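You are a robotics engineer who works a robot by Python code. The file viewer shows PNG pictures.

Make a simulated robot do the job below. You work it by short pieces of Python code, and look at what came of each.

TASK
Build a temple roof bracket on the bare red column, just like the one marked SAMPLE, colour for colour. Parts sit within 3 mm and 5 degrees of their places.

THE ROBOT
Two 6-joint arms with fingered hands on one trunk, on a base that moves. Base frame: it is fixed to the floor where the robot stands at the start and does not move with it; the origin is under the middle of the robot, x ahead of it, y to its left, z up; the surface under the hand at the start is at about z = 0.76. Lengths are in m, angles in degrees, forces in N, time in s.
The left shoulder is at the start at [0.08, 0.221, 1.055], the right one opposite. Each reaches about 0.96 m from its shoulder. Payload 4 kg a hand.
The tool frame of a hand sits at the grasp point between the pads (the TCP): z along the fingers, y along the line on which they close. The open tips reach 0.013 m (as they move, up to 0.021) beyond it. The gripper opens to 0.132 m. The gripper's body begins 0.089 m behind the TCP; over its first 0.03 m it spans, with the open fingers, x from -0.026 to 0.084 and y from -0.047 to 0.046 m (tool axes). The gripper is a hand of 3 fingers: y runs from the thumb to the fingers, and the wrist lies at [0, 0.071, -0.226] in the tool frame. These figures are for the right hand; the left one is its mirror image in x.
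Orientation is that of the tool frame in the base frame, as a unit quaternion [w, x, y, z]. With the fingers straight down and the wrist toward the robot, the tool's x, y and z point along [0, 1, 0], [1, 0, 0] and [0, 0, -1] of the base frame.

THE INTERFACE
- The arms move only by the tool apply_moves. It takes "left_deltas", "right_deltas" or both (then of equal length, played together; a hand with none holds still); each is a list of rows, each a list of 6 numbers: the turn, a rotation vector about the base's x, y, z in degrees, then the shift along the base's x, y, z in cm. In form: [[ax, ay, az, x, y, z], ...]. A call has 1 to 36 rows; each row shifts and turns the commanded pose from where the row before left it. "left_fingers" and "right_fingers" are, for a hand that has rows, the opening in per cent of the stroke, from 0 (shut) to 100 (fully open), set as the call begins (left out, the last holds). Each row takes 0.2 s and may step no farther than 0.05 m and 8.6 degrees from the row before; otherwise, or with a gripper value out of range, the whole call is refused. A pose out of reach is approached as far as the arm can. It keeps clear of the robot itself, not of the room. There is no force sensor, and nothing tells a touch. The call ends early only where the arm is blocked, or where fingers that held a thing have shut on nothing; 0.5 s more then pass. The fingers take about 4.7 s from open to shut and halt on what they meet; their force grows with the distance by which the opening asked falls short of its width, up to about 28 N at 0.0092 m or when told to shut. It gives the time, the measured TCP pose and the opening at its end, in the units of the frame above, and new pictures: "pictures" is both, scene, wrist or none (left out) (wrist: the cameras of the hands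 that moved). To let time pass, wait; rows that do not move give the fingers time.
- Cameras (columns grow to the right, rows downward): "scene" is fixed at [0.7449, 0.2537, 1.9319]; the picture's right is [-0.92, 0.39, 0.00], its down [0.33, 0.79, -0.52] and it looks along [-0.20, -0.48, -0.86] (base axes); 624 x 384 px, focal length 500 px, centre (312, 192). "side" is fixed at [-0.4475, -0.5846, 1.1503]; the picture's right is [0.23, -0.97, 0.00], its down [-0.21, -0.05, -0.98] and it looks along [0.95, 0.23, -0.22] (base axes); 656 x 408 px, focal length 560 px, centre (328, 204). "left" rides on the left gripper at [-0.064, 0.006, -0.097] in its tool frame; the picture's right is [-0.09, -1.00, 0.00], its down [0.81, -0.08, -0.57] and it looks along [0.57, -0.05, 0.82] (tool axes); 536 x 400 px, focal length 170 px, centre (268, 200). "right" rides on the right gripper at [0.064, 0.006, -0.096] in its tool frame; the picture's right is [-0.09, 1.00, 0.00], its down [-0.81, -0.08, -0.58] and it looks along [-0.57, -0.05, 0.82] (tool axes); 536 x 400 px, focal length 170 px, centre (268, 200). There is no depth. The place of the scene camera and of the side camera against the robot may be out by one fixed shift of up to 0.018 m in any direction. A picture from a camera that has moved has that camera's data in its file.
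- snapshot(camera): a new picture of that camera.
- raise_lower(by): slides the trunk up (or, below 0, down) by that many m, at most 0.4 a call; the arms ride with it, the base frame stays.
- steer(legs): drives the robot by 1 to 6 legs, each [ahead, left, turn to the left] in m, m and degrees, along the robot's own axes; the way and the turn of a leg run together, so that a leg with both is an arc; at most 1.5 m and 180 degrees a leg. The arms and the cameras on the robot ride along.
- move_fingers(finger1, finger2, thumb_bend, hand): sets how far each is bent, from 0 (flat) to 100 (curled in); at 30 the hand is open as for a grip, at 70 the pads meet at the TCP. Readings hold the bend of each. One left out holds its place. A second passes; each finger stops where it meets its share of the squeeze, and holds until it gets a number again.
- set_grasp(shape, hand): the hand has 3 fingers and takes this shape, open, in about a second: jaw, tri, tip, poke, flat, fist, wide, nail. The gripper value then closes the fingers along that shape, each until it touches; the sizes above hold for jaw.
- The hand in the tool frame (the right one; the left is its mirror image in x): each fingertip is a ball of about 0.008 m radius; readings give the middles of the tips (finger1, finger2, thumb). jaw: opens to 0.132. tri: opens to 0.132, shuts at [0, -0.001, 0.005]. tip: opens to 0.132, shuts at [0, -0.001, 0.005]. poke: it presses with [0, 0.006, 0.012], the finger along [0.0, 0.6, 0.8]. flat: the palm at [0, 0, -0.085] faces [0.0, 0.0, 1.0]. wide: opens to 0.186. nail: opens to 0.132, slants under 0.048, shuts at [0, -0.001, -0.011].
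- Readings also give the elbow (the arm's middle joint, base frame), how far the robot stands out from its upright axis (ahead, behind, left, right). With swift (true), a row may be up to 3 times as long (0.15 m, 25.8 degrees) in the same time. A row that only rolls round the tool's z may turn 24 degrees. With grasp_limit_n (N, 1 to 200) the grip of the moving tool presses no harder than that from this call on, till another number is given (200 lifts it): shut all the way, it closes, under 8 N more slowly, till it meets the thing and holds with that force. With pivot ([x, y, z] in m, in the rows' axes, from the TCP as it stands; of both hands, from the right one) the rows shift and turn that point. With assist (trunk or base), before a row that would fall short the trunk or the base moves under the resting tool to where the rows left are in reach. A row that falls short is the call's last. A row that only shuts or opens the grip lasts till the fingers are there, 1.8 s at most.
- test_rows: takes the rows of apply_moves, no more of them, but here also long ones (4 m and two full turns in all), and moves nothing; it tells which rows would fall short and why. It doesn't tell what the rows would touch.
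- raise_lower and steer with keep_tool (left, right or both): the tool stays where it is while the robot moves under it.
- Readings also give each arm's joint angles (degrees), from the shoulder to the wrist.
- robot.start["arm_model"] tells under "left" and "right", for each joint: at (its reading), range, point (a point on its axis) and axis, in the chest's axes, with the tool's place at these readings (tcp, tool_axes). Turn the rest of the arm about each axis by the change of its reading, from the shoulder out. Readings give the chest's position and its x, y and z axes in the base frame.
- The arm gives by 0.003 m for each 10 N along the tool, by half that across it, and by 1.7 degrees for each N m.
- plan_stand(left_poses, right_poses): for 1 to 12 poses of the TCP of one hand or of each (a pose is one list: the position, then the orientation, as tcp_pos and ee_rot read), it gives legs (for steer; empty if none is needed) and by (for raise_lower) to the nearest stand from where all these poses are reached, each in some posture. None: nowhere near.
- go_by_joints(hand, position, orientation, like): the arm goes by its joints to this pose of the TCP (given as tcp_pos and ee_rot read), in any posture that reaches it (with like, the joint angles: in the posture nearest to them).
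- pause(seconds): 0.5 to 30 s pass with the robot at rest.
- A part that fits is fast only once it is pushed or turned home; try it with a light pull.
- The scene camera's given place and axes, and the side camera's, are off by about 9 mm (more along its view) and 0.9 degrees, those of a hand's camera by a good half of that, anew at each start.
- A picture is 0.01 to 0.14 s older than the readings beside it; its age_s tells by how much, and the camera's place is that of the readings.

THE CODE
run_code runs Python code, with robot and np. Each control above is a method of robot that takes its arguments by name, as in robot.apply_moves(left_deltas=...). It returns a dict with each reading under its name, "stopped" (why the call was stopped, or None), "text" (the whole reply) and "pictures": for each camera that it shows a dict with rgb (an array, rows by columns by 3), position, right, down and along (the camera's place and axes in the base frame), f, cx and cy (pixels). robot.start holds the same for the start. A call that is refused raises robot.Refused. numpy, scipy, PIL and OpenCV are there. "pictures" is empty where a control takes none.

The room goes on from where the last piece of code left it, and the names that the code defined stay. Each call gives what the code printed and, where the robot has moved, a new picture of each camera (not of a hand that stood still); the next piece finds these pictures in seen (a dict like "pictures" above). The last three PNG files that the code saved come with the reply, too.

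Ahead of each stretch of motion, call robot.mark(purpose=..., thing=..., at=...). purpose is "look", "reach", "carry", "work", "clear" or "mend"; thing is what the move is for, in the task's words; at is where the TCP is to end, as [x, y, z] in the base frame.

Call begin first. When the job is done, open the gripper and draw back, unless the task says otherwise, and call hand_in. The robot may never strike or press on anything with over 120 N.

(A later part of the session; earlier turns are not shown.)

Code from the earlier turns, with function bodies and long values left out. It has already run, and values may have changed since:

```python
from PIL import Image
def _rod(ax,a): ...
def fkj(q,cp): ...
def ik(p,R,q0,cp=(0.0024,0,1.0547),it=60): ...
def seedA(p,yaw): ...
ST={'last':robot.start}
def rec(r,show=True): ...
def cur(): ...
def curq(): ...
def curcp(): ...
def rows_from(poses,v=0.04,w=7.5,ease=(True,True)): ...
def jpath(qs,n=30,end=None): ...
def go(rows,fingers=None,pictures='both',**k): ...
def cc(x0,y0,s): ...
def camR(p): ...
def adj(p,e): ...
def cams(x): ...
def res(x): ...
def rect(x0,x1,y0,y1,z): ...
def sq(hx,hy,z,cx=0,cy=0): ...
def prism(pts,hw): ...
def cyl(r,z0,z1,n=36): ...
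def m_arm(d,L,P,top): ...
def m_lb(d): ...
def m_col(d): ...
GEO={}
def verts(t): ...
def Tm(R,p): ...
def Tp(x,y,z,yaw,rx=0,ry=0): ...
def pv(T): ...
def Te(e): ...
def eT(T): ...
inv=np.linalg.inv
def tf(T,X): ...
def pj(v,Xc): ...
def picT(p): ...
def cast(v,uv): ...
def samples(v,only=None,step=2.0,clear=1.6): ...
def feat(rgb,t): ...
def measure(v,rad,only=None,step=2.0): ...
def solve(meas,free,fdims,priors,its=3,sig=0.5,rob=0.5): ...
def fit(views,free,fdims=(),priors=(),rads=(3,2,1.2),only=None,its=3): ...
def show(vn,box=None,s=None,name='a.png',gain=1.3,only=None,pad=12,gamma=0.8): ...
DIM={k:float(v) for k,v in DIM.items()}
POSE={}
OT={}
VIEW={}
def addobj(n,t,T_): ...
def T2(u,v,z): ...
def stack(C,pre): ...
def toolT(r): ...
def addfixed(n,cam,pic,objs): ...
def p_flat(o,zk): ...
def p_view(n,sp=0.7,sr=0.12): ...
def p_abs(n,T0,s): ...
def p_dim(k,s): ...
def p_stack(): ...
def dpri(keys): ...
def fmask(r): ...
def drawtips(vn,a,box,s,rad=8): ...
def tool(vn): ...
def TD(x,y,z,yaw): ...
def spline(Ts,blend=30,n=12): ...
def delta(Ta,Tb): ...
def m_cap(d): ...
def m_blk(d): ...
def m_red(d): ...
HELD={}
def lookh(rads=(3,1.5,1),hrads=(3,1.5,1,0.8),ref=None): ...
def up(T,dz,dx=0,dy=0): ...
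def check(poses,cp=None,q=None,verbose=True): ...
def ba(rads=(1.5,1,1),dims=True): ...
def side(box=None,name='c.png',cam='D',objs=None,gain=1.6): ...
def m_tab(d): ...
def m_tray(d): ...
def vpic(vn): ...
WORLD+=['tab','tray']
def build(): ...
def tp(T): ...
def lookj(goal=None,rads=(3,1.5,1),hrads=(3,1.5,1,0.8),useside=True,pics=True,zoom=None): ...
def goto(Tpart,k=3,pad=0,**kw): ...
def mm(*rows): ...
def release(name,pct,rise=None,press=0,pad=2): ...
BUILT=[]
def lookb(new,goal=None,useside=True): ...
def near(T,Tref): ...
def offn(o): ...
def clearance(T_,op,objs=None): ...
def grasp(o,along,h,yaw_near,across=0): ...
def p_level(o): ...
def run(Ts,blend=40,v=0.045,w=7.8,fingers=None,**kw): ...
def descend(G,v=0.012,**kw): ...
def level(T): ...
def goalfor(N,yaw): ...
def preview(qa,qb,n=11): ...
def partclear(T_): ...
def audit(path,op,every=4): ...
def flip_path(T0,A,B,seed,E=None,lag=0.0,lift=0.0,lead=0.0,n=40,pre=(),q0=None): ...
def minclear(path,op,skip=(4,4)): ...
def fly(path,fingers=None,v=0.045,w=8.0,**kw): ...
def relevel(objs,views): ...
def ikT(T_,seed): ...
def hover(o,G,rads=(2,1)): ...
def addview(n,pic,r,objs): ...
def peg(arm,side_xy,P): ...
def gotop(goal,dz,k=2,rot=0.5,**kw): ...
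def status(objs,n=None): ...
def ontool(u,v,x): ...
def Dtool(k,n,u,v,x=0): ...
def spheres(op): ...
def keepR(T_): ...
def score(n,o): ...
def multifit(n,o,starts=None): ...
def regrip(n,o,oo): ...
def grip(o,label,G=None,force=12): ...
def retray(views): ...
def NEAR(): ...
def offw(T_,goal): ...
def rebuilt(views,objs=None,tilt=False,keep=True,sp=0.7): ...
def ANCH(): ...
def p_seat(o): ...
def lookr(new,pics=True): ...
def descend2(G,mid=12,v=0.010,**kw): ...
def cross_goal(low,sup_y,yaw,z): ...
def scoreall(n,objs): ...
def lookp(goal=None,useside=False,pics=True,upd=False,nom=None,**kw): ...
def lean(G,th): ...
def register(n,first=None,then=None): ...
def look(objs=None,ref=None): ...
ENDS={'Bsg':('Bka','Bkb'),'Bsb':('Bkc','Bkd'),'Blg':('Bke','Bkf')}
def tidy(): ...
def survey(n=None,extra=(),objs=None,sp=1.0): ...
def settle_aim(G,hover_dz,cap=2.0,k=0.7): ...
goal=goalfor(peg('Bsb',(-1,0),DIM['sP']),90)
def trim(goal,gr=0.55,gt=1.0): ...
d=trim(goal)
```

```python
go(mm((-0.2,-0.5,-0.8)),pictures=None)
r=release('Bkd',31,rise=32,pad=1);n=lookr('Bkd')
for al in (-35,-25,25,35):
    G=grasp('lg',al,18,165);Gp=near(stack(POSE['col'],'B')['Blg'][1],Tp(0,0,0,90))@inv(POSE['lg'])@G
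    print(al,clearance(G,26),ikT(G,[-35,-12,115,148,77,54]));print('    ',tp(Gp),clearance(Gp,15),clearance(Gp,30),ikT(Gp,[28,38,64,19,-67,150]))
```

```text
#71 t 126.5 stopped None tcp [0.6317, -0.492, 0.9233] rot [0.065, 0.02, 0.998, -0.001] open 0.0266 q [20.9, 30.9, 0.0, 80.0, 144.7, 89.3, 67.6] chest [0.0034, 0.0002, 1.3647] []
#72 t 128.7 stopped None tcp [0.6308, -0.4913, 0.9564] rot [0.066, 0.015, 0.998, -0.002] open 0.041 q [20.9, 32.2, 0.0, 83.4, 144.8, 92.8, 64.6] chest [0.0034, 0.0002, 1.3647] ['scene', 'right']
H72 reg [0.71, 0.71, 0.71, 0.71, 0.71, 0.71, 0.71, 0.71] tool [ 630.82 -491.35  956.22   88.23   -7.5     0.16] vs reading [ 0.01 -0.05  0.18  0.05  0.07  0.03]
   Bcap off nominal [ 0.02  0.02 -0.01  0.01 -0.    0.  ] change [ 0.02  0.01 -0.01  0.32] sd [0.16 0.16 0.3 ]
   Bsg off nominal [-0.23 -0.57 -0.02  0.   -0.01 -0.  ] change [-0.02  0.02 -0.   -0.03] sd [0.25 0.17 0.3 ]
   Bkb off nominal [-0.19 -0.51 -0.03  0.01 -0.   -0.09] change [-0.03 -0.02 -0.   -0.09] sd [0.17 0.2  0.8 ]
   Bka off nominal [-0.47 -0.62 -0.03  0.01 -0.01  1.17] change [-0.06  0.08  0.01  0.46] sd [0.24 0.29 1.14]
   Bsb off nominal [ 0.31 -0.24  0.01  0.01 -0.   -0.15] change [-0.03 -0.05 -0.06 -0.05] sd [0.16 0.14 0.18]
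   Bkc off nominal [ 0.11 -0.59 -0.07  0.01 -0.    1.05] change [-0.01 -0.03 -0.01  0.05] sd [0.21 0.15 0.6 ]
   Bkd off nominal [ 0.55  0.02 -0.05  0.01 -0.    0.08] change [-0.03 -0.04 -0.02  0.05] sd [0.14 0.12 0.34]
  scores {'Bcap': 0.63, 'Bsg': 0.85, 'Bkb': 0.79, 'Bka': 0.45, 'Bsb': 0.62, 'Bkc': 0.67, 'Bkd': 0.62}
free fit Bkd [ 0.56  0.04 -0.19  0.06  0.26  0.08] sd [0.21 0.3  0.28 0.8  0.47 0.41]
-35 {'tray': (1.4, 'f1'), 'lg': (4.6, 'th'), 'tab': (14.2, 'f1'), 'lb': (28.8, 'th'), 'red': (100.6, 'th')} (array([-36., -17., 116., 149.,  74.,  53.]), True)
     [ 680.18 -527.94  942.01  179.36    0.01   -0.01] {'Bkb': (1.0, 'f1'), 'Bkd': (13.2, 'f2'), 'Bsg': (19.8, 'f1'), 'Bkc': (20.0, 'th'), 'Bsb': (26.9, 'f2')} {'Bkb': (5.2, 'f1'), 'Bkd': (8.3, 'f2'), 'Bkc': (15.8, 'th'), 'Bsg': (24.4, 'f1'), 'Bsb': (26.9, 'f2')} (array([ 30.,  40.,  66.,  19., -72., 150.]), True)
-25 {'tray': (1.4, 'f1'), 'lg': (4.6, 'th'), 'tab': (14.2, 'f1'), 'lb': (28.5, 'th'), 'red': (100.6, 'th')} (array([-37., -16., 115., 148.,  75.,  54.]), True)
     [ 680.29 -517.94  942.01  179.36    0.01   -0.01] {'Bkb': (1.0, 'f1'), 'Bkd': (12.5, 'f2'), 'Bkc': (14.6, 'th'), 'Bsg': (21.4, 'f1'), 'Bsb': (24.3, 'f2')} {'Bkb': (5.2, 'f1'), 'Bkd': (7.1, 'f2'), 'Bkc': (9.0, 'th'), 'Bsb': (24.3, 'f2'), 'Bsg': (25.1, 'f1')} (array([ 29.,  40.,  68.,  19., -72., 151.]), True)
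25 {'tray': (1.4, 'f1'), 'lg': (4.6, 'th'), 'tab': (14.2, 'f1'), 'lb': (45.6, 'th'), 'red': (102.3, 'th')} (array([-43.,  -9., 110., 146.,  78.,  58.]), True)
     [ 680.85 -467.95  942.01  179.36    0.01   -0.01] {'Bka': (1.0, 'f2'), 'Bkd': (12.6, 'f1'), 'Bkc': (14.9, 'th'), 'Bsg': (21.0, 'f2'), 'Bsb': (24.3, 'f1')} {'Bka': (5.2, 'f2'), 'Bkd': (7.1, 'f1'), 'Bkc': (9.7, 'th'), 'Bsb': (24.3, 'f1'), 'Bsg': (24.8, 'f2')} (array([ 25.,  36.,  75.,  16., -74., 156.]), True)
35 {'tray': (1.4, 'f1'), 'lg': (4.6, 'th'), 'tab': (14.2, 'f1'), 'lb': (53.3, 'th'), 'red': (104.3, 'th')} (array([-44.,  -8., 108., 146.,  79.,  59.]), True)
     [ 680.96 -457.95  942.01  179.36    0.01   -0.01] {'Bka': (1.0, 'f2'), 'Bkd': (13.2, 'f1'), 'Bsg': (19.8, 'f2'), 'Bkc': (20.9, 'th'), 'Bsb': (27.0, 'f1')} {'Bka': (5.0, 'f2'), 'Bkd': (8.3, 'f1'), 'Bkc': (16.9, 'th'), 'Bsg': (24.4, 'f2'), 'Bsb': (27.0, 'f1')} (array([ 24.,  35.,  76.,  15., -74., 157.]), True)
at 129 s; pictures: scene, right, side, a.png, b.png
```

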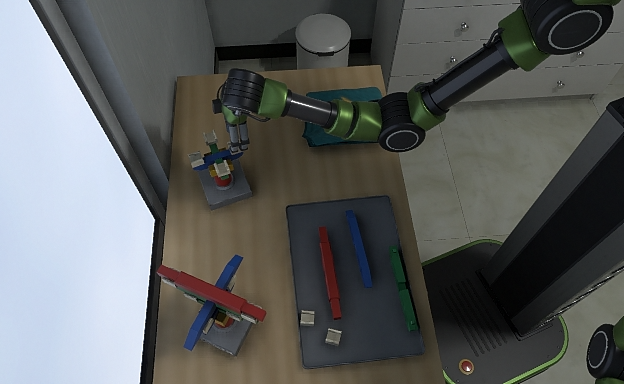

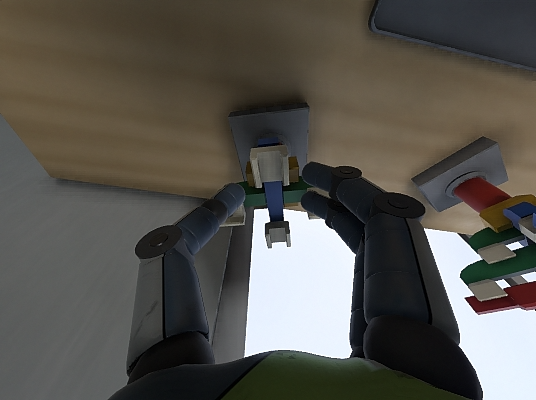

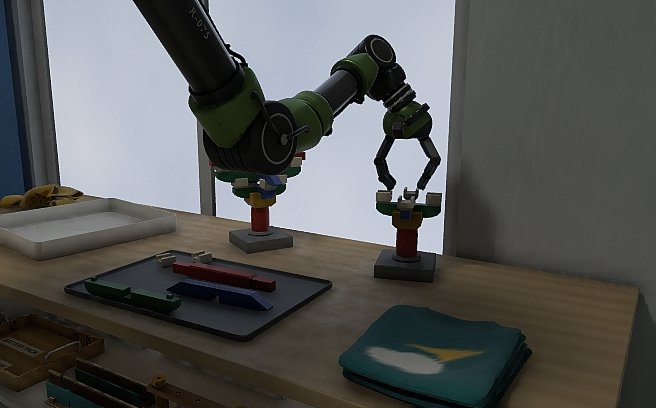

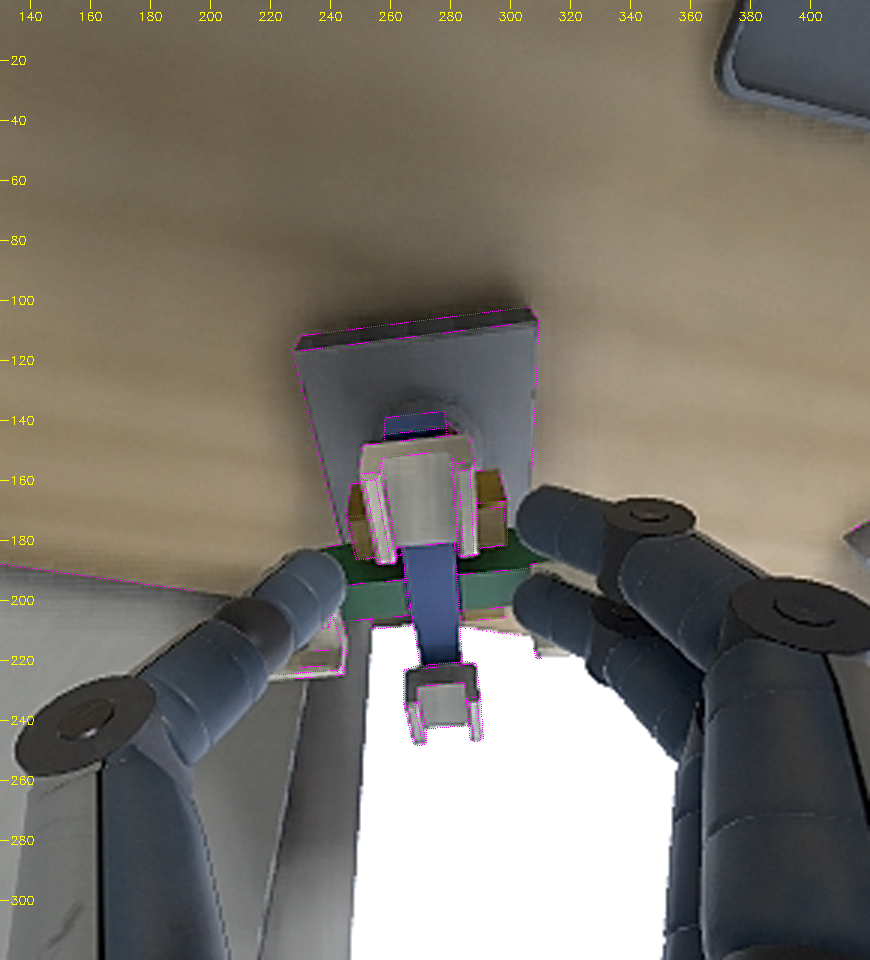

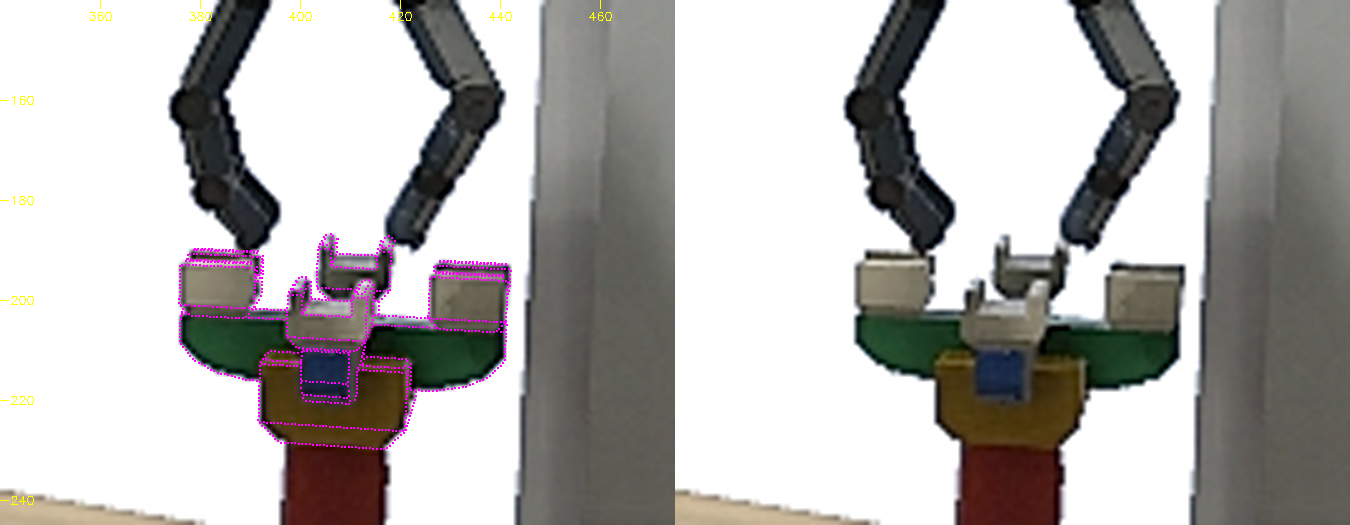

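```python
G=grasp('lg',28,20,165)
robot.mark(purpose='reach',thing='long green arm',at=list(G[:3,3]/1000))
T0=tool(ST['view']);W=[T0,up(T0,6,-50,60)@Tp(0,0,0,-10),up(G,70,8,-14),up(G,22)]
b=minclear(spline(W,40),32,(0,0));assert b[0][1][0]>4
r=run(W,blend=40,fingers=19.5);G=hover('lg',G)
```

```text
[('lg', (14.2, 'f2')), ('Bkd', (16.1, 'f1')), ('tray', (25.6, 'f1')), ('Bka', (26.0, 'f2')), ('Bsb', (34.3, 'th'))] []
bad 0 of 56 min [-43.  -9.  83. 145.  82.  47.] max [ 21.  32. 124. 149.  96.  65.] end [-43.  -9. 113. 147.  82.  56.]
15 every row is in reach
#73 t 132.8 stopped None tcp [0.3849, -0.0171, 0.8093] rot [-0.001, -0.611, 0.792, 0.001] open 0.0248 q [-43.0, -8.5, 0.0, 112.8, 146.8, 81.8, 56.1] chest [0.0021, 0.0016, 1.3652] ['scene', 'right']
H73 reg [0.67, 0.67, 0.67, 0.67, 0.67, 0.66, 0.66, 0.67] tool [383.17 -17.3  809.99 165.13   0.06  -0.29] vs reading [ 0.64  1.63 -0.69 -0.12  0.04  0.17]
part update [-0.39  0.    0.04  0.   -0.    0.07]
tool in grasp frame [ -0.68   1.94 -20.33  -0.28   0.06   0.39] [[0.0116, 0.0209, 0.0053], [-0.0115, 0.0209, 0.0049], [0.0, -0.0228, 0.0043]]
at 133 s; pictures: scene, right, side, a.png
```

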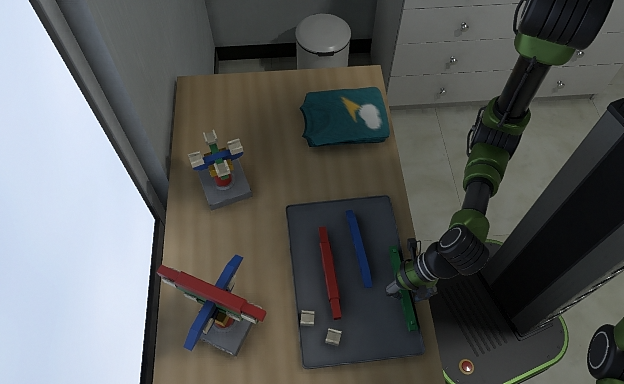

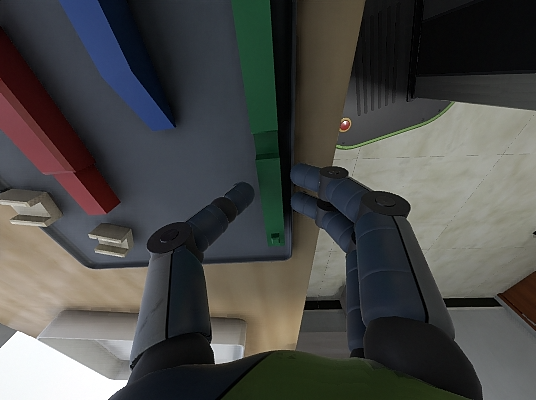

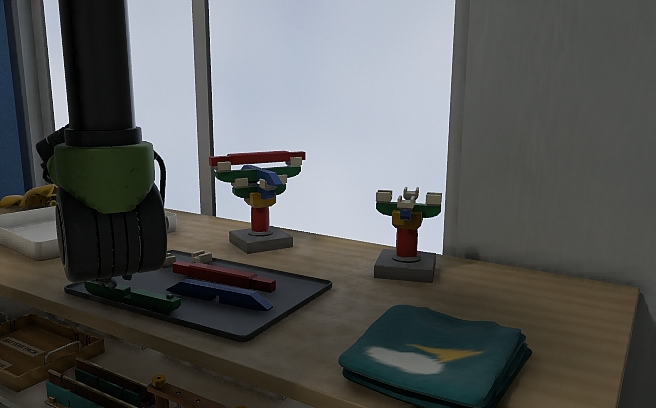

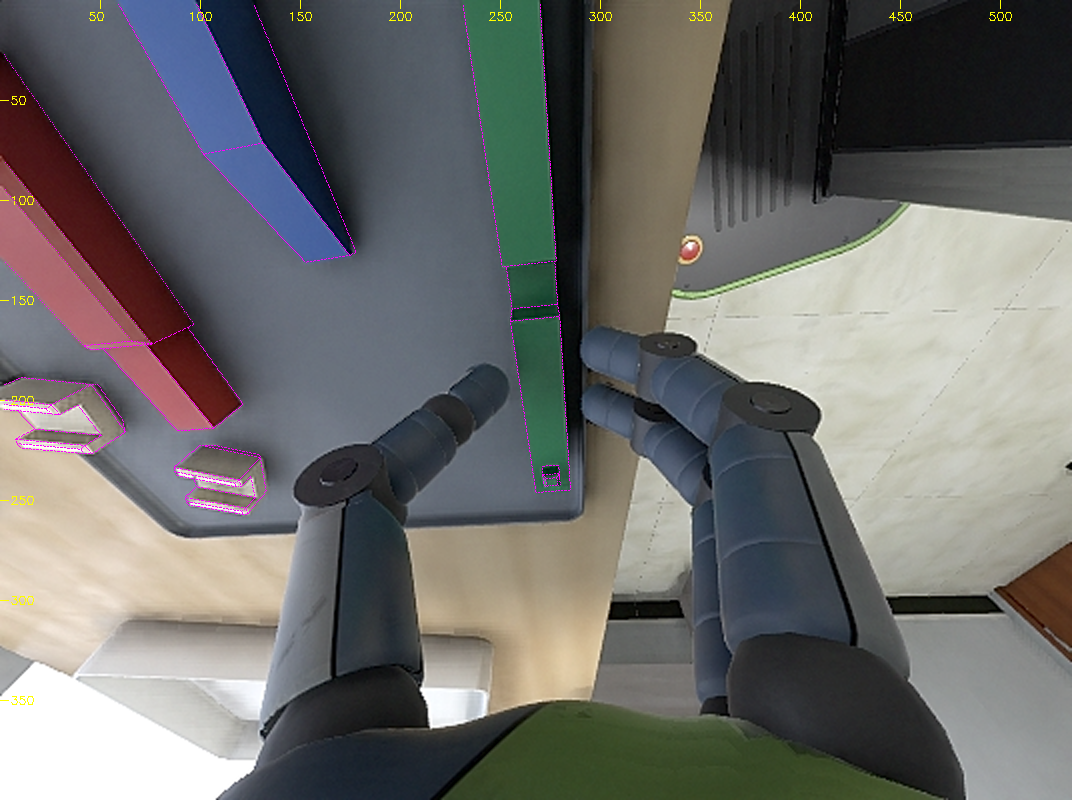

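```python
r=descend2(settle_aim(G,22));n=look();e=eT(inv(G)@tool(n));print(e)
assert np.abs(e[:3]).max()<3.2
G2=keepR(G@Tp(e[0],0,0,0))
if e[2]>-1.3: G2[2,3]=tool(n)[2,3]
n=grip('lg','long green arm',G2 if abs(e[1])>1.3 or e[2]<=-1.3 else None,force=14)
```

```text
#74 t 133.9 stopped None tcp [0.386, -0.0187, 0.79] rot [0.0, -0.614, 0.789, -0.003] open 0.0248 q [-43.1, -9.0, 0.0, 109.9, 146.2, 78.6, 57.5] chest [0.0022, 0.0016, 1.3652] ['scene', 'right']
H74 reg [0.66, 0.65, 0.66, 0.66, 0.66, 0.46, 0.65, 0.66] tool [383.88 -18.76 790.72 165.7    0.2    0.13] vs reading [ 0.58  2.04 -0.73 -0.14 -0.01  0.08]
[ 0.5485  0.8837 -1.0586  0.1325  0.2037 -0.1797]
#75 t 135.2 stopped None tcp [0.3858, -0.0185, 0.79] rot [0.0, -0.614, 0.789, -0.003] open 0.0144 q [-43.1, -9.0, 0.0, 109.9, 146.1, 78.6, 57.6] chest [0.0021, 0.0016, 1.3652] ['scene', 'right']
[[0.0113, 0.0148, 0.0058], [-0.0119, 0.0149, 0.0042], [0.0001, -0.0146, 0.0027]]
H75 reg [0.61, 0.61, 0.61, 0.62, 0.62, 0.6, 0.6, 0.61] tool [383.99 -18.8  790.29 165.75   0.05   0.21] vs reading [ 0.74  1.68 -0.29 -0.06 -0.16  0.03]
scores [0.74, 0.73, 0.74, 0.74, 0.74, 0.4, 0.74]
moved [-0.67  0.05  0.83 -2.45 -0.69 -0.18] sd [0.12 0.14 0.18 0.33 0.1  0.03] {('H75', 'lg@75'): (295, 0.13)} tcp in part [28.4 -0.2 24.2]
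at 135 s; pictures: scene, right, side, a.png
```

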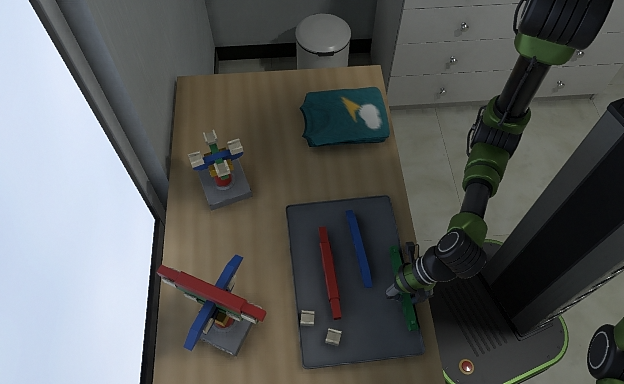

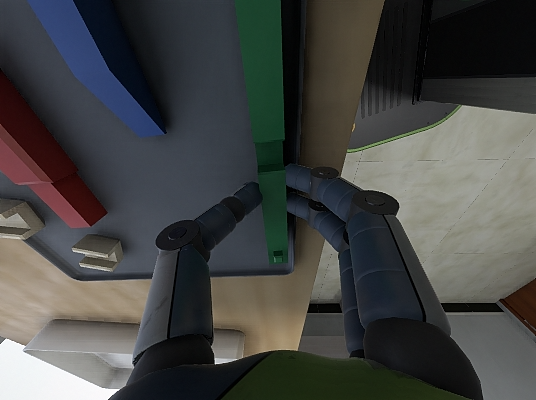

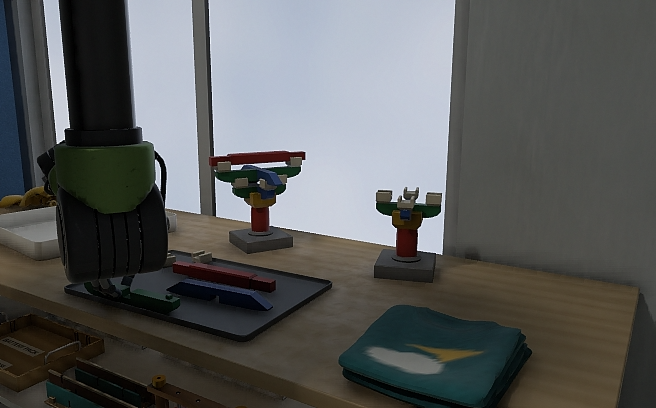

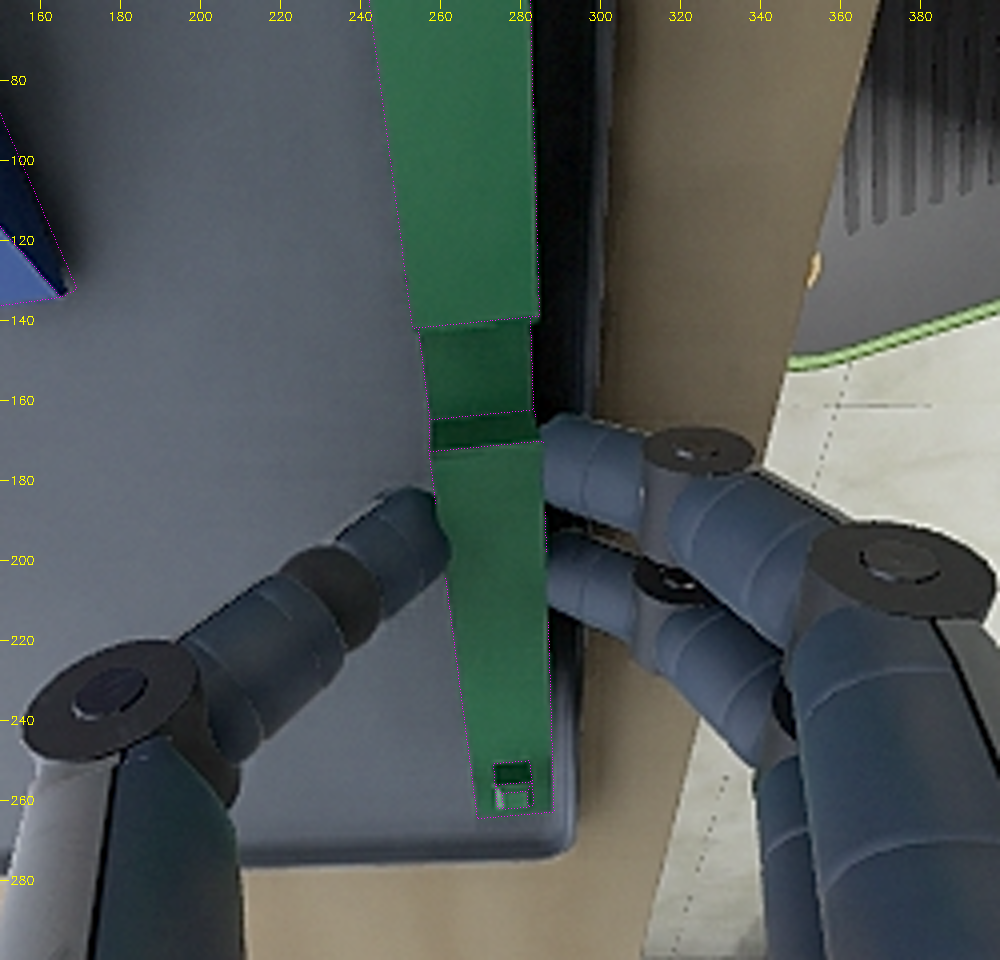

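```python
import inspect
print(WORLD);print(BUILT);print({k:(v if k!='T' else eT(v).round(2)) for k,v in HELD.items()})
for o in WORLD: print(o,OT[o],eT(POSE[o]).round(1))
print({k:round(v,2) for k,v in DIM.items()})
for o in BUILT: print(o,offn(o))
print(ST['last']['text'])
print(ENDS)
Image.fromarray(robot.snapshot(camera='scene')['pictures']['scene']['rgb']).resize((1248,768)).save('a.png')
Image.fromarray(robot.snapshot(camera='side')['pictures']['side']['rgb']).resize((1312,816)).save('b.png')
show(ST['view'],name='c.png');
```

```text
['red', 'lb', 'k5', 'k6', 'col', 'Xcol', 'Xcap', 'Xsg', 'Xsb', 'Xka', 'Xkb', 'Xkc', 'Xkd', 'Xlg', 'Xlb', 'Xke', 'Xkf', 'Xred', 'tab', 'tray', 'Bcap', 'Bsg', 'Bkb', 'Bka', 'Bsb', 'Bkc', 'Bkd']
['Bcap', 'Bsg', 'Bkb', 'Bka', 'Bsb', 'Bkc', 'Bkd']
{'name': 'lg', 'type': 'lg', 'obj': 'lg@75', 'label': 'long green arm', 'T': array([ 28.08,  -0.51,  24.53,  -0.66, 179.23,   3.51])}
red red [ 521.8 -152.5  765.2   -0.     0.    75.2]
lb lb [ 427.2 -185.2  764.9    0.    -0.    77.8]
k5 blk [616.7 -65.6 764.9   0.   -0.  -28. ]
k6 blk [579.   -3.1 764.9   0.   -0.  -38.6]
col col [ 680.6 -493.   760.8   -0.     0.    -0.6]
Xcol col [ 795.1 -133.7  760.8   -0.    -0.    43.1]
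Xcap cap [ 795.1 -133.7  857.    -0.    -0.    43.1]
Xsg sg [ 795.1 -133.7  879.1   -0.1    0.   133.1]
Xsb sb [ 795.1 -133.7  879.2   -0.    -0.    43.1]
Xka blk [760.9 -97.2 905.1  -0.    0.  133.1]
Xkb blk [ 829.2 -170.2  905.2   -0.    -0.   133.1]
Xkc blk [831.6 -99.5 905.2  -0.   -0.   43.1]
Xkd blk [ 758.5 -167.9  905.1   -0.    -0.    43.1]
Xlg lg [ 795.1 -133.7  919.4    0.    -0.   133.1]
Xlb lb [ 795.  -133.7  919.3   -0.    -0.    43.1]
Xke blk [733.6 -68.  945.3  -0.   -0.  133.1]
Xkf blk [ 856.5 -199.4  945.4   -0.    -0.   133.1]
Xred red [ 795.1 -133.7  959.8    0.1   -0.   133.1]
tab tab [ 693.5 -939.7  760.8    0.     0.1   71.5]
tray tray [ 477.3 -128.6  760.8   -0.     0.    73.8]
Bcap cap [ 680.6 -492.9  856.9    0.     0.    -0.6]
Bsg sg [ 680.3 -493.5  879.1   -0.     0.    89.4]
Bkb blk [ 679.8 -543.5  905.1    0.     0.    89.3]
Bka blk [ 680.7 -443.6  905.1    0.    -0.   -89.5]
Bsb sb [ 680.9 -493.2  879.1    0.     0.    -0.8]
Bkc blk [ 730.7 -494.1  905.1    0.     0.     0.4]
Bkd blk [ 631.1 -492.4  905.1    0.     0.    -0.6]
{'cW': np.float64(58.23), 'cB': np.float64(42.6), 'cT': np.float64(9.87), 'cF': np.float64(22.2), 'cH': np.float64(35.12), 'cS': np.float64(18.94), 'cC': np.float64(1.42), 'cCz': np.float64(1.44), 'aW': np.float64(18.24), 'aH': np.float64(26.0), 'aN': np.float64(19.35), 'aD': np.float64(13.2), 'az1': np.float64(13.92), 'ax2': np.float64(5.9), 'az2': np.float64(7.05), 'ax3': np.float64(15.08), 'az3': np.float64(2.48), 'ax4': np.float64(28.25), 'pW': np.float64(8.03), 'pC': np.float64(1.31), 'pH': np.float64(6.95), 'sL': np.float64(130.2), 'sP': np.float64(50.01), 'gL': np.float64(210.02), 'gP': np.float64(89.94), 'bT': np.float64(147.98), 'bL': np.float64(216.24), 'bZ': np.float64(5.75), 'kL': np.float64(30.25), 'kW': np.float64(30.16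), 'kT': np.float64(5.01), 'kF': np.float64(14.18), 'kH': np.float64(23.11), 'kS': np.float64(18.89), 'kC': np.float64(1.35), 'kCz': np.float64(1.4), 'kI': np.float64(3.96), 'rM': np.float64(148.35), 'rL': np.float64(236.25), 'rH': np.float64(23.38), 'rE': np.float64(19.46), 'rZ': np.float64(-0.16), 'rW': np.float64(26.22), 'rw': np.float64(18.38), 'oW': np.float64(116.49), 'oP': np.float64(26.1), 'oD': np.float64(30.0), 'oE': np.float64(4.4), 'oR': np.float64(21.23), 'oH': np.float64(96.12), 'tW': np.float64(14.43), 'tH': np.float64(9.38), 'tC': np.float64(1.04), 'ztray': np.float64(764.94), 'ztab': np.float64(760.82), 'bias_h': np.float64(-0.1), 'bias_h_k': np.float64(-0.02), 'bias_h_o': np.float64(-0.03), 'bias_f': np.float64(-0.09), 'bias_f_k': np.float64(0.02), 'bias_f_o': np.float64(-0.01), 'rC': np.float64(3.0), 'TD': np.float64(643.56), 'yL': 424.0, 'yW': 281.0, 'yH': np.float64(12.63), 'yT': np.float64(3.0)}
Bcap [ 0.02  0.02 -0.01  0.01 -0.    0.  ]
Bsg [-0.23 -0.56 -0.02  0.   -0.01 -0.  ]
Bkb [-0.19 -0.51 -0.03  0.01 -0.   -0.09]
Bka [-0.47 -0.62 -0.03  0.01 -0.01  1.17]
Bsb [ 0.33 -0.24  0.01  0.01 -0.   -0.15]
Bkc [ 0.11 -0.59 -0.07  0.01 -0.    1.05]
Bkd [ 0.55  0.02 -0.05  0.01 -0.    0.08]
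t: 135.2
left_tcp_pos: [0.3864, 0.6187, 0.82]
left_ee_rot: [-0.003, 0.686, 0.685, 0.246]
left_opening: 0.132
left_shape: jaw
left_bend: [30.0, 30.0, 30.0]
left_fingertips: [[-0.0113, 0.0739, 0.0049], [0.0119, 0.0732, 0.0052], [-0.0008, -0.0754, 0.0038]]
left_joint angles: [46.7, 8.3, 0.0, 95.4, -28.3, -103.3, -46.3]
left_elbow: [0.1412, 0.2864, 0.9986]
right_tcp_pos: [0.3858, -0.0185, 0.79]
right_ee_rot: [0.0, -0.614, 0.789, -0.003]
right_opening: 0.0144
right_shape: jaw
right_bend: [66.0, 66.0, 65.0]
right_fingertips: [[0.0113, 0.0148, 0.0058], [-0.0119, 0.0149, 0.0042], [0.0001, -0.0146, 0.0027]]
right_joint angles: [-43.1, -9.0, 0.0, 109.9, 146.1, 78.6, 57.6]
right_elbow: [0.0646, -0.2374, 0.9882]
right joints allow a turn about the tool's z of: [60.0, -30.0]
trunk travel left (down, up): [-0.617, 0.223]
robot x, y, heading: [-0.001, -0.0001, 0.0]
stands out: [0.47, 0.29, 0.638, 0.321]
chest position: [0.0021, 0.0016, 1.3652]
chest axes: [[1.0, 0.0, -0.0014], [0.0, 1.0, -0.001], [0.0014, 0.001, 1.0]]
{'Bsg': ('Bka', 'Bkb'), 'Bsb': ('Bkc', 'Bkd'), 'Blg': ('Bke', 'Bkf')}
at 135 s; pictures: a.png, b.png, c.png
```

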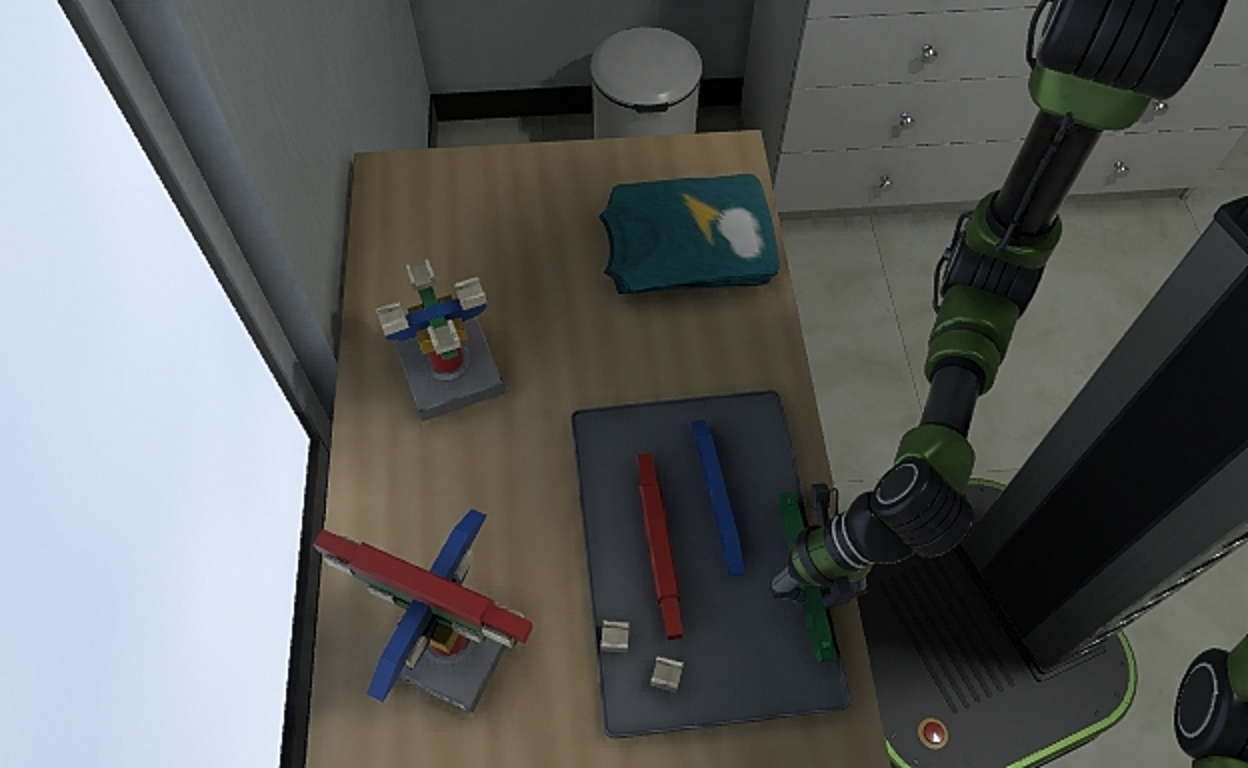

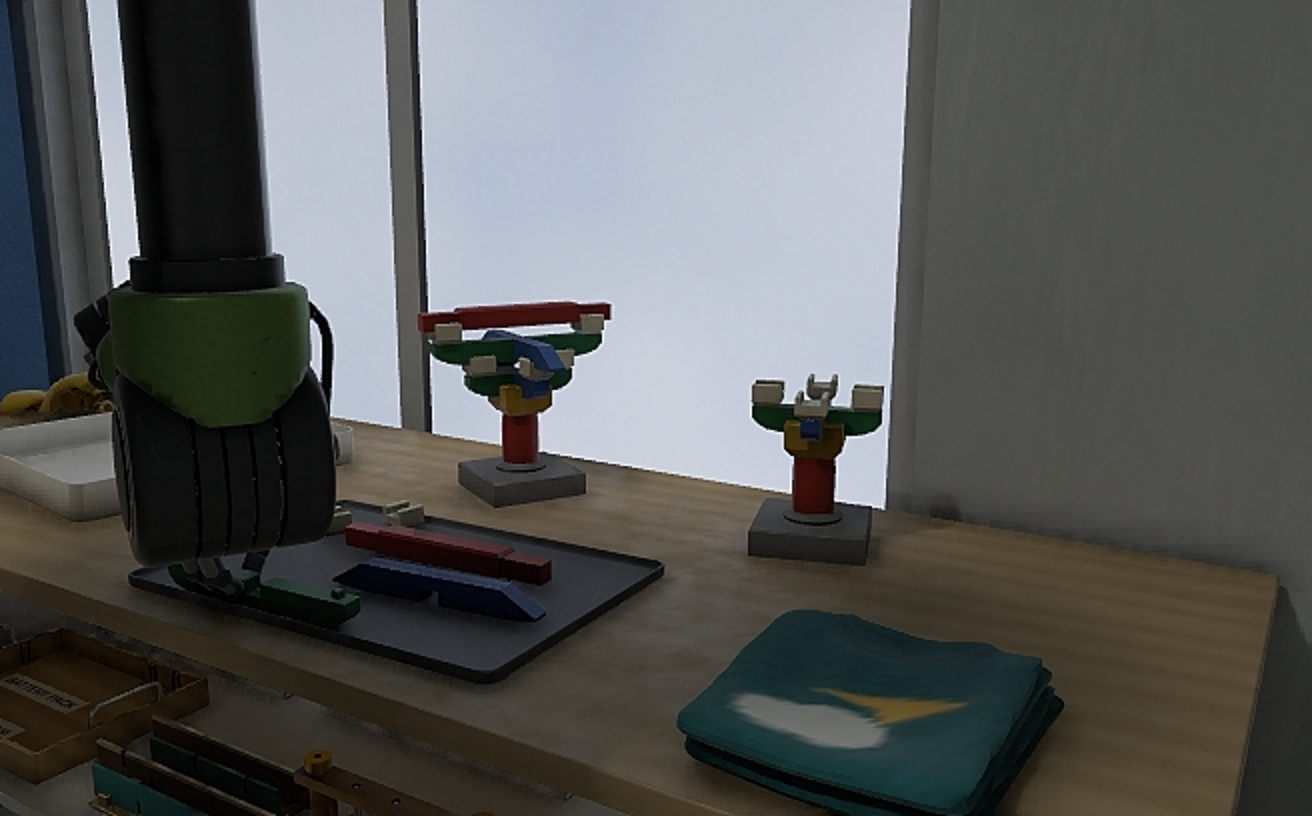

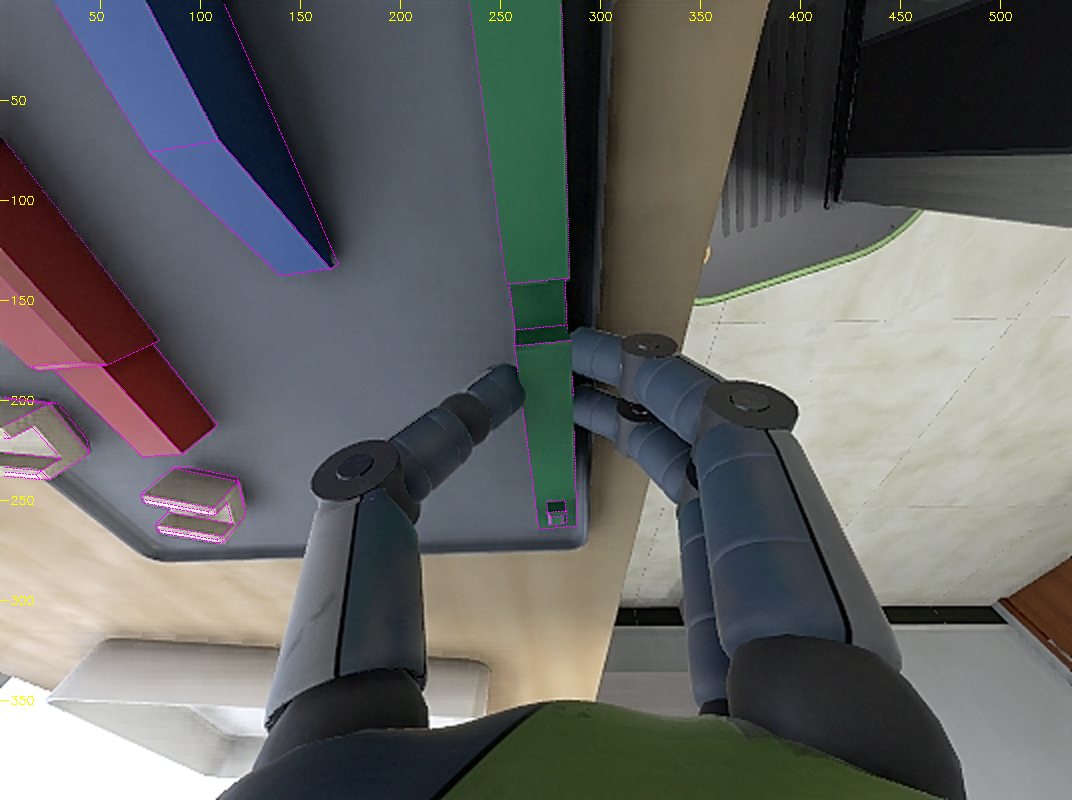

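```python
N=stack(POSE['col'],'B')['Blg'][1]
C=POSE['col'];N=C@Tp(-0.33,-0.3,N[2,3]-C[2,3],90.1)
goal=goalfor(N,180);G=goal@inv(HELD['T']);print(tp(G),eT(goal).round(1))
T0=tool(ST['view'])
print(ikT(up(G,20),[28,38,70,18,-75,155]))
print(clearance(G,14.4))
for lag,lead,lift,dzA,dzB in [(0.4,0.7,0,55,65),(0,0.7,0,55,65),(0.4,0.3,0,55,65),(0.8,0.7,0,55,65),(0.4,0.7,0,70,80)]:
    path,Q=flip_path(T0,up(T0,dzA),up(G,dzB),[28,38,70,18,-75,155],E=up(G,18),lag=lag,lead=lead,lift=lift)
    minclear(path,15);print(len(rows_from(path,v=0.045,w=8.0)))
path,Q=flip_path(T0,up(T0,55),up(G,65),[28,38,70,18,-75,155],E=up(G,18),lag=0.4,lead=0.7)
for p,R in path[::3]:
    T_=Tm(R,p*1000);Pp=T_@HELD['T'];print((p*1000).round(),'z axis',R[:,2].round(2),'ends',tf(Pp,[105,0,0]).round(),tf(Pp,[-105,0,0]).round(),partclear(T_))
```

```text
[ 680.74 -464.85  943.48  179.86    0.74   -2.25] [ 680.2 -493.2  919.3   -0.     0.    89.5]
(array([ 24.,  38.,  75.,  14., -78., 157.]), True)
{'Bka': (3.0, 'f2'), 'Bkd': (14.1, 'f1'), 'Bkc': (17.3, 'th'), 'Bsg': (22.1, 'f2'), 'Bsb': (27.0, 'f1')}
from [-43.  -8. 118. 147.  86.  52.] to [ 24.  40.  78.  14. -83. 158.]
[('lb', (39.8, 'part')), ('tray', (51.0, 'part')), ('Bka', (51.3, 'part')), ('Bkc', (52.0, 'part')), ('Xlb', (57.4, 'part'))] [('Xlb', (57.4, 'part'))]
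28
from [-43.  -8. 118. 147.  86.  52.] to [ 24.  40.  78.  14. -83. 158.]
[('Xke', (38.1, 'part')), ('lb', (39.8, 'part')), ('Xred', (41.8, 'part')), ('tray', (51.6, 'part')), ('Bka', (54.5, 'part'))] [('Xke', (38.1, 'part'))]
29
from [-43.  -8. 118. 147.  86.  52.] to [ 24.  40.  78.  14. -83. 158.]
[('lb', (40.7, 'part')), ('Xred', (42.3, 'part')), ('tray', (50.5, 'part')), ('Bkc', (51.4, 'part')), ('Bka', (51.5, 'part'))] [('Xred', (42.3, 'part'))]
27
from [-43.  -8. 118. 147.  86.  52.] to [ 24.  40.  78.  14. -83. 158.]
[('lb', (40.0, 'part')), ('Bkc', (43.8, 'part')), ('Bka', (45.3, 'part')), ('tray', (50.5, 'part')), ('red', (66.1, 'part'))] [('Xlb', (73.5, 'part'))]
27
from [-43.  -7. 120. 147.  89.  51.] to [ 24.  41.  79.  14. -85. 159.]
[('tray', (48.8, 'part')), ('lb', (54.6, 'part')), ('Bka', (57.7, 'part')), ('Xred', (63.2, 'part')), ('Bkb', (65.3, 'part'))] [('Xred', (63.2, 'part'))]
29
from [-43.  -8. 118. 147.  86.  52.] to [ 24.  40.  78.  14. -83. 158.]
[384. -19. 790.] z axis [ 0. -0. -1.] ends [404.  55. 767.] [ 351. -148.  765.] ('tray', 0.2)
[386. -19. 831.] z axis [ 0. -0. -1.] ends [406.  55. 808.] [ 353. -148.  805.] ('tray', 34.9)
[454. -42. 866.] z axis [ 0.21  0.02 -0.98] ends [488.  29. 851.] [ 412. -165.  827.] ('lb', 39.8)
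[546. -91. 909.] z axis [ 0.49 -0.   -0.87] ends [592. -25. 908.] [ 502. -207.  855.] ('red', 68.3)
[ 617. -147.  964.] z axis [ 0.71 -0.07 -0.71] ends [665. -84. 973.] [ 580. -262.  901.] ('Xke', 57.5)
[ 666. -199. 1019.] z axis [ 0.84 -0.12 -0.52] ends [ 713. -135. 1034.] [ 643. -318.  958.] ('Xlb', 70.1)
[ 701. -238. 1065.] z axis [ 0.92 -0.13 -0.37] ends [ 743. -171. 1081.] [ 691. -363. 1015.] ('Xred', 107.8)
[ 728. -265. 1096.] z axis [ 0.95 -0.1  -0.29] ends [ 762. -193. 1107.] [ 731. -396. 1061.] ('Xred', 129.4)
[ 750. -283. 1108.] z axis [ 0.96 -0.03 -0.28] ends [ 777. -208. 1109.] [ 766. -416. 1089.] ('Xred', 132.8)
[ 767. -299. 1101.] z axis [ 0.93  0.03 -0.37] ends [ 786. -222. 1091.] [ 796. -432. 1094.] ('Xred', 121.1)
[ 777. -319. 1079.] z axis [ 0.86  0.06 -0.51] ends [ 788. -242. 1061.] [ 816. -449. 1078.] ('Xred', 109.6)
[ 776. -346. 1050.] z axis [ 0.73  0.07 -0.68] ends [ 779. -269. 1027.] [ 821. -474. 1048.] ('Xlb', 109.6)
[ 762. -379. 1024.] z axis [ 0.55  0.04 -0.84] ends [ 760. -303.  998.] [ 805. -507. 1014.] ('Bkc', 89.1)
[ 735. -416. 1007.] z axis [ 0.31  0.01 -0.95] ends [ 730. -340.  982.] [ 765. -547.  989.] ('Bkc', 55.3)
[ 696. -452. 1005.] z axis [ 0.05 -0.01 -1.  ] ends [ 695. -376.  980.] [ 704. -586.  981.] ('Bka', 51.5)
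[ 681. -465.  977.] z axis [-0.04 -0.01 -1.  ] ends [ 681. -388.  953.] [ 679. -598.  953.] ('Bka', 24.8)
at 135 s; pictures: none, as the robot has not moved
```

```python
print([k for k in VIEW if k[0]!='H'][:10])
print([ (s.min(0),s.max(0)) for s in GEO['tab']['sol']])
pic=robot.snapshot(camera='scene')['pictures']['scene']
def rayp(pic,u,v,z):
    d=np.array(pic['along'])+(u-pic['cx'])/pic['f']*np.array(pic['right'])+(v-pic['cy'])/pic['f']*np.array(pic['down']);p=np.array(pic['position'])*1000
    return p+d*(z-p[2])/d[2]
for u,v,z in [(431,120,0),(431,147,0),(428,93,80),(355,153,761),(306,760,761),(700,107,0)]:
    p=rayp(pic,u/2,v/2,z);print(p.round(),tf(inv(POSE['tab']),p).round())
pd=robot.snapshot(camera='side')['pictures']['side']
# window lower corner seen in both cameras
def tri(p1,uv1,p2,uv2):
    A=np.zeros((3,3));b=np.zeros(3)
    for pic,(u,v) in ((p1,uv1),(p2,uv2)):
        d=np.array(pic['along'])+(u-pic['cx'])/pic['f']*np.array(pic['right'])+(v-pic['cy'])/pic['f']*np.array(pic['down']);d/=np.linalg.norm(d);M=np.eye(3)-np.outer(d,d);A+=M;b+=M@np.array(pic['position'])*1000
    return np.linalg.solve(A,b)
Image.fromarray(pic['rgb']).crop((100,30,300,300)).resize((800,1080),Image.LANCZOS).save('a.png')
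for p,R in path[::2]:
    T_=Tm(R,p*1000);Pp=T_@HELD['T'];print(tf(inv(POSE['tab']),tf(Pp,[-105,0,0])).round(),end=' ')
print(tf(inv(POSE['tab']),tf(POSE['Xred'],[-118,0,0])),tf(inv(POSE['tab']),tf(POSE['col'],[108,0,0])),tf(inv(POSE['tab']),tf(POSE['col'],[0,0,0])))
```

```text
['S2', 'D2', 'D9', 'D10', 'D11', 'D13', 'D17', 'D18', 'D19', 'D21']
[(array([  0.,   0., -30.]), array([1500.    ,  643.5646,   -0.02  ]))]
[  449. -1792.     0.] [-885.  -39. -761.]
[  478. -1696.    -0.] [-785.  -36. -761.]
[  439. -1805.    80.] [-901.  -34. -681.]
[ 698. -963.  761.] [-20. -12.   0.]
[987. -86. 761.] [903.  -6.   1.]
[ -239. -1556.     0.] [-880.  688. -762.]
[642. 576.   4.] [642. 576.  31.] [643. 562.  57.] [645. 513.  67.] [639. 447.  83.] [626. 383. 108.] [606. 323. 141.] [584. 270. 178.] [563. 224. 217.] [546. 185. 255.] [532. 152. 287.] [524. 123. 313.] [519.  98. 329.] [516.  75. 334.] [512.  55. 330.] [504.  40. 317.] [491.  30. 298.] [472.  27. 276.] [445.  32. 254.] [413.  46. 235.] [376.  70. 224.] [339. 102. 220.] [320. 122. 207.] [319. 122. 177.] [740.302   56.286  199.3649] [452.6453  51.5634   0.3014] [419.4598 154.3385   0.2278]
at 135 s; pictures: a.png
```

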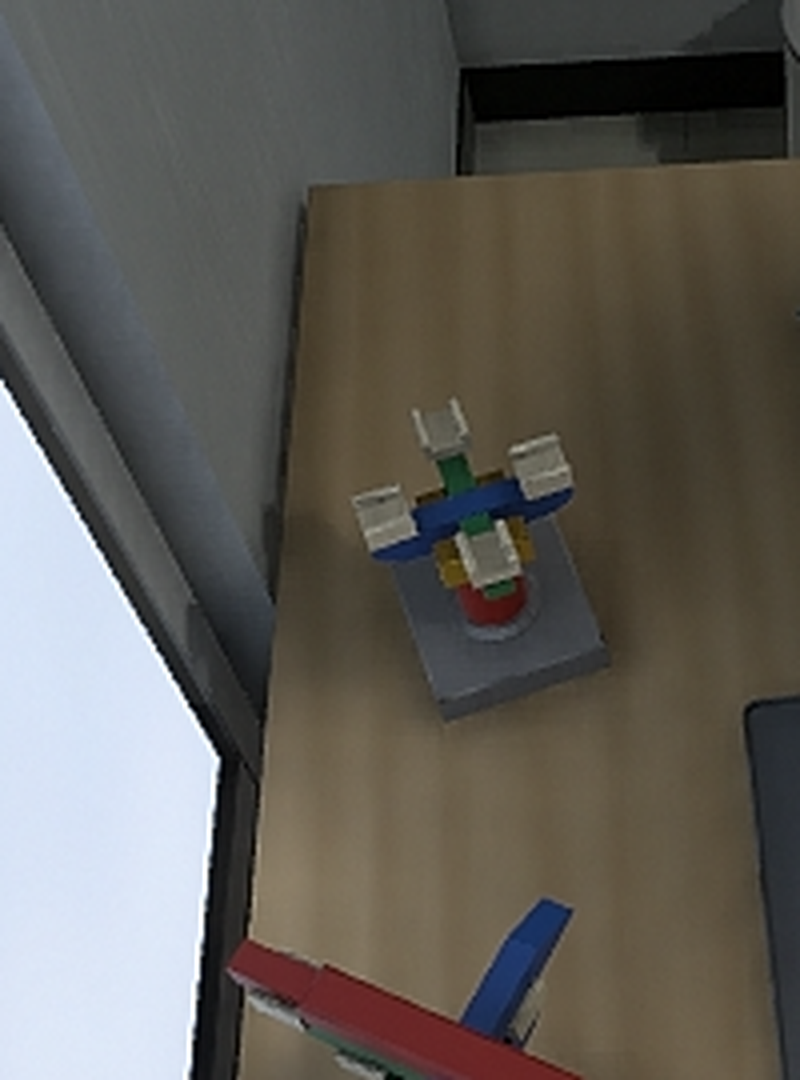

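```python
def wallclear(path):
    X=np.vstack(GEO[HELD['type']]['sol']) if HELD else np.zeros((1,3))
    return round(min(tf(inv(POSE['tab'])@Tm(R,p*1000)@(HELD['T'] if HELD else np.eye(4)),X)[:,1].min() for p,R in path),1)
import io,contextlib
for lag,lead,lift,dzA,dzB,dx in [(0.4,0.7,0,55,65,0),(0.7,0.7,0,55,70,0),(0.7,0.6,0,60,70,-15),(0.8,0.6,0,60,75,-20),(0.9,0.5,0,60,75,-20)]:
    with contextlib.redirect_stdout(io.StringIO()):
        path,Q=flip_path(T0,up(T0,dzA),up(G,dzB,dx),[28,38,70,18,-75,155],E=up(G,18),lag=lag,lead=lead,lift=lift)
    minclear(path,15);print(len(rows_from(path,v=0.045,w=8.0)),'to table edge',wallclear(path))
```

```text
[('lb', (39.8, 'part')), ('tray', (51.0, 'part')), ('Bka', (51.3, 'part')), ('Bkc', (52.0, 'part')), ('Xlb', (57.4, 'part'))] [('Xlb', (57.4, 'part'))]
28 to table edge 29.3
[('lb', (40.0, 'part')), ('Bkc', (50.1, 'part')), ('tray', (50.7, 'part')), ('Bka', (51.2, 'part')), ('Bkb', (54.1, 'part'))] [('Xlb', (70.5, 'part'))]
27 to table edge 45.2
[('tray', (41.3, 'part')), ('lb', (45.1, 'part')), ('Bka', (51.8, 'part')), ('Bkc', (54.5, 'part')), ('tab', (64.6, 'f2'))] [('Xke', (72.9, 'part'))]
27 to table edge 54.1
[('tray', (41.2, 'part')), ('lb', (45.2, 'part')), ('Bka', (53.5, 'part')), ('Bkc', (56.1, 'part')), ('tab', (64.6, 'f2'))] [('Xke', (78.3, 'part'))]
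28 to table edge 62.0
[('tray', (41.2, 'part')), ('lb', (45.3, 'part')), ('Bka', (51.6, 'part')), ('Bkc', (53.7, 'part')), ('tab', (64.6, 'f2'))] [('Xlb', (76.1, 'part'))]
27 to table edge 67.0
at 135 s; pictures: none, as the robot has not moved
```

```python
path,Q=flip_path(T0,up(T0,60),up(G,75,-20),[28,38,70,18,-75,155],E=up(G,19),lag=0.8,lead=0.6)
minclear(path,15)
robot.mark(purpose='carry',thing='long green arm',at=list(G[:3,3]/1000))
r=fly(path);print(r['right_joint angles'],r['right_tcp_pos'],r['right_opening'])
n=lookp(goal,useside=True)
```

```text
from [-43.  -8. 119. 147.  87.  52.] to [ 25.  38.  84.  14. -87. 159.]
[('tray', (41.2, 'part')), ('lb', (45.2, 'part')), ('Bka', (53.5, 'part')), ('Bkc', (56.1, 'part')), ('tab', (64.6, 'f2'))] [('Xke', (78.3, 'part'))]
27 every row is in reach
#76 t 141.7 stopped None tcp [0.6814, -0.4654, 0.9633] rot [-0.018, -0.705, 0.708, 0.01] open 0.0141 q [24.2, 37.8, 0.0, 75.6, 14.2, -78.2, 157.3] chest [0.0039, 0.0005, 1.364] ['scene', 'right']
[24.2, 37.8, 0.0, 75.6, 14.2, -78.2, 157.3] [0.6814, -0.4654, 0.9633] 0.0141
slip in hand [ 0.46 -0.27 -0.8  -0.27 -0.78  0.  ] sd [0.12 0.14 0.18 0.34 0.1  0.03] 
H76 reg [0.64, 0.64, 0.64, 0.64, 0.64, 0.64, 0.64, 0.64] tool [ 681.88 -465.26  963.42  179.76    0.76   -2.4 ] vs reading [-0.14 -0.48 -0.14 -0.13  0.1  -0.02]
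part - goal (base axes) [ 1.31  0.05 19.16  0.76 -0.13 -0.1 ] score 0.77
part - goal, with side  [ 1.28  0.04 19.37  0.54 -0.07 -0.09] (111, 0.18)
at 142 s; pictures: scene, right, side, a.png, b.png
```

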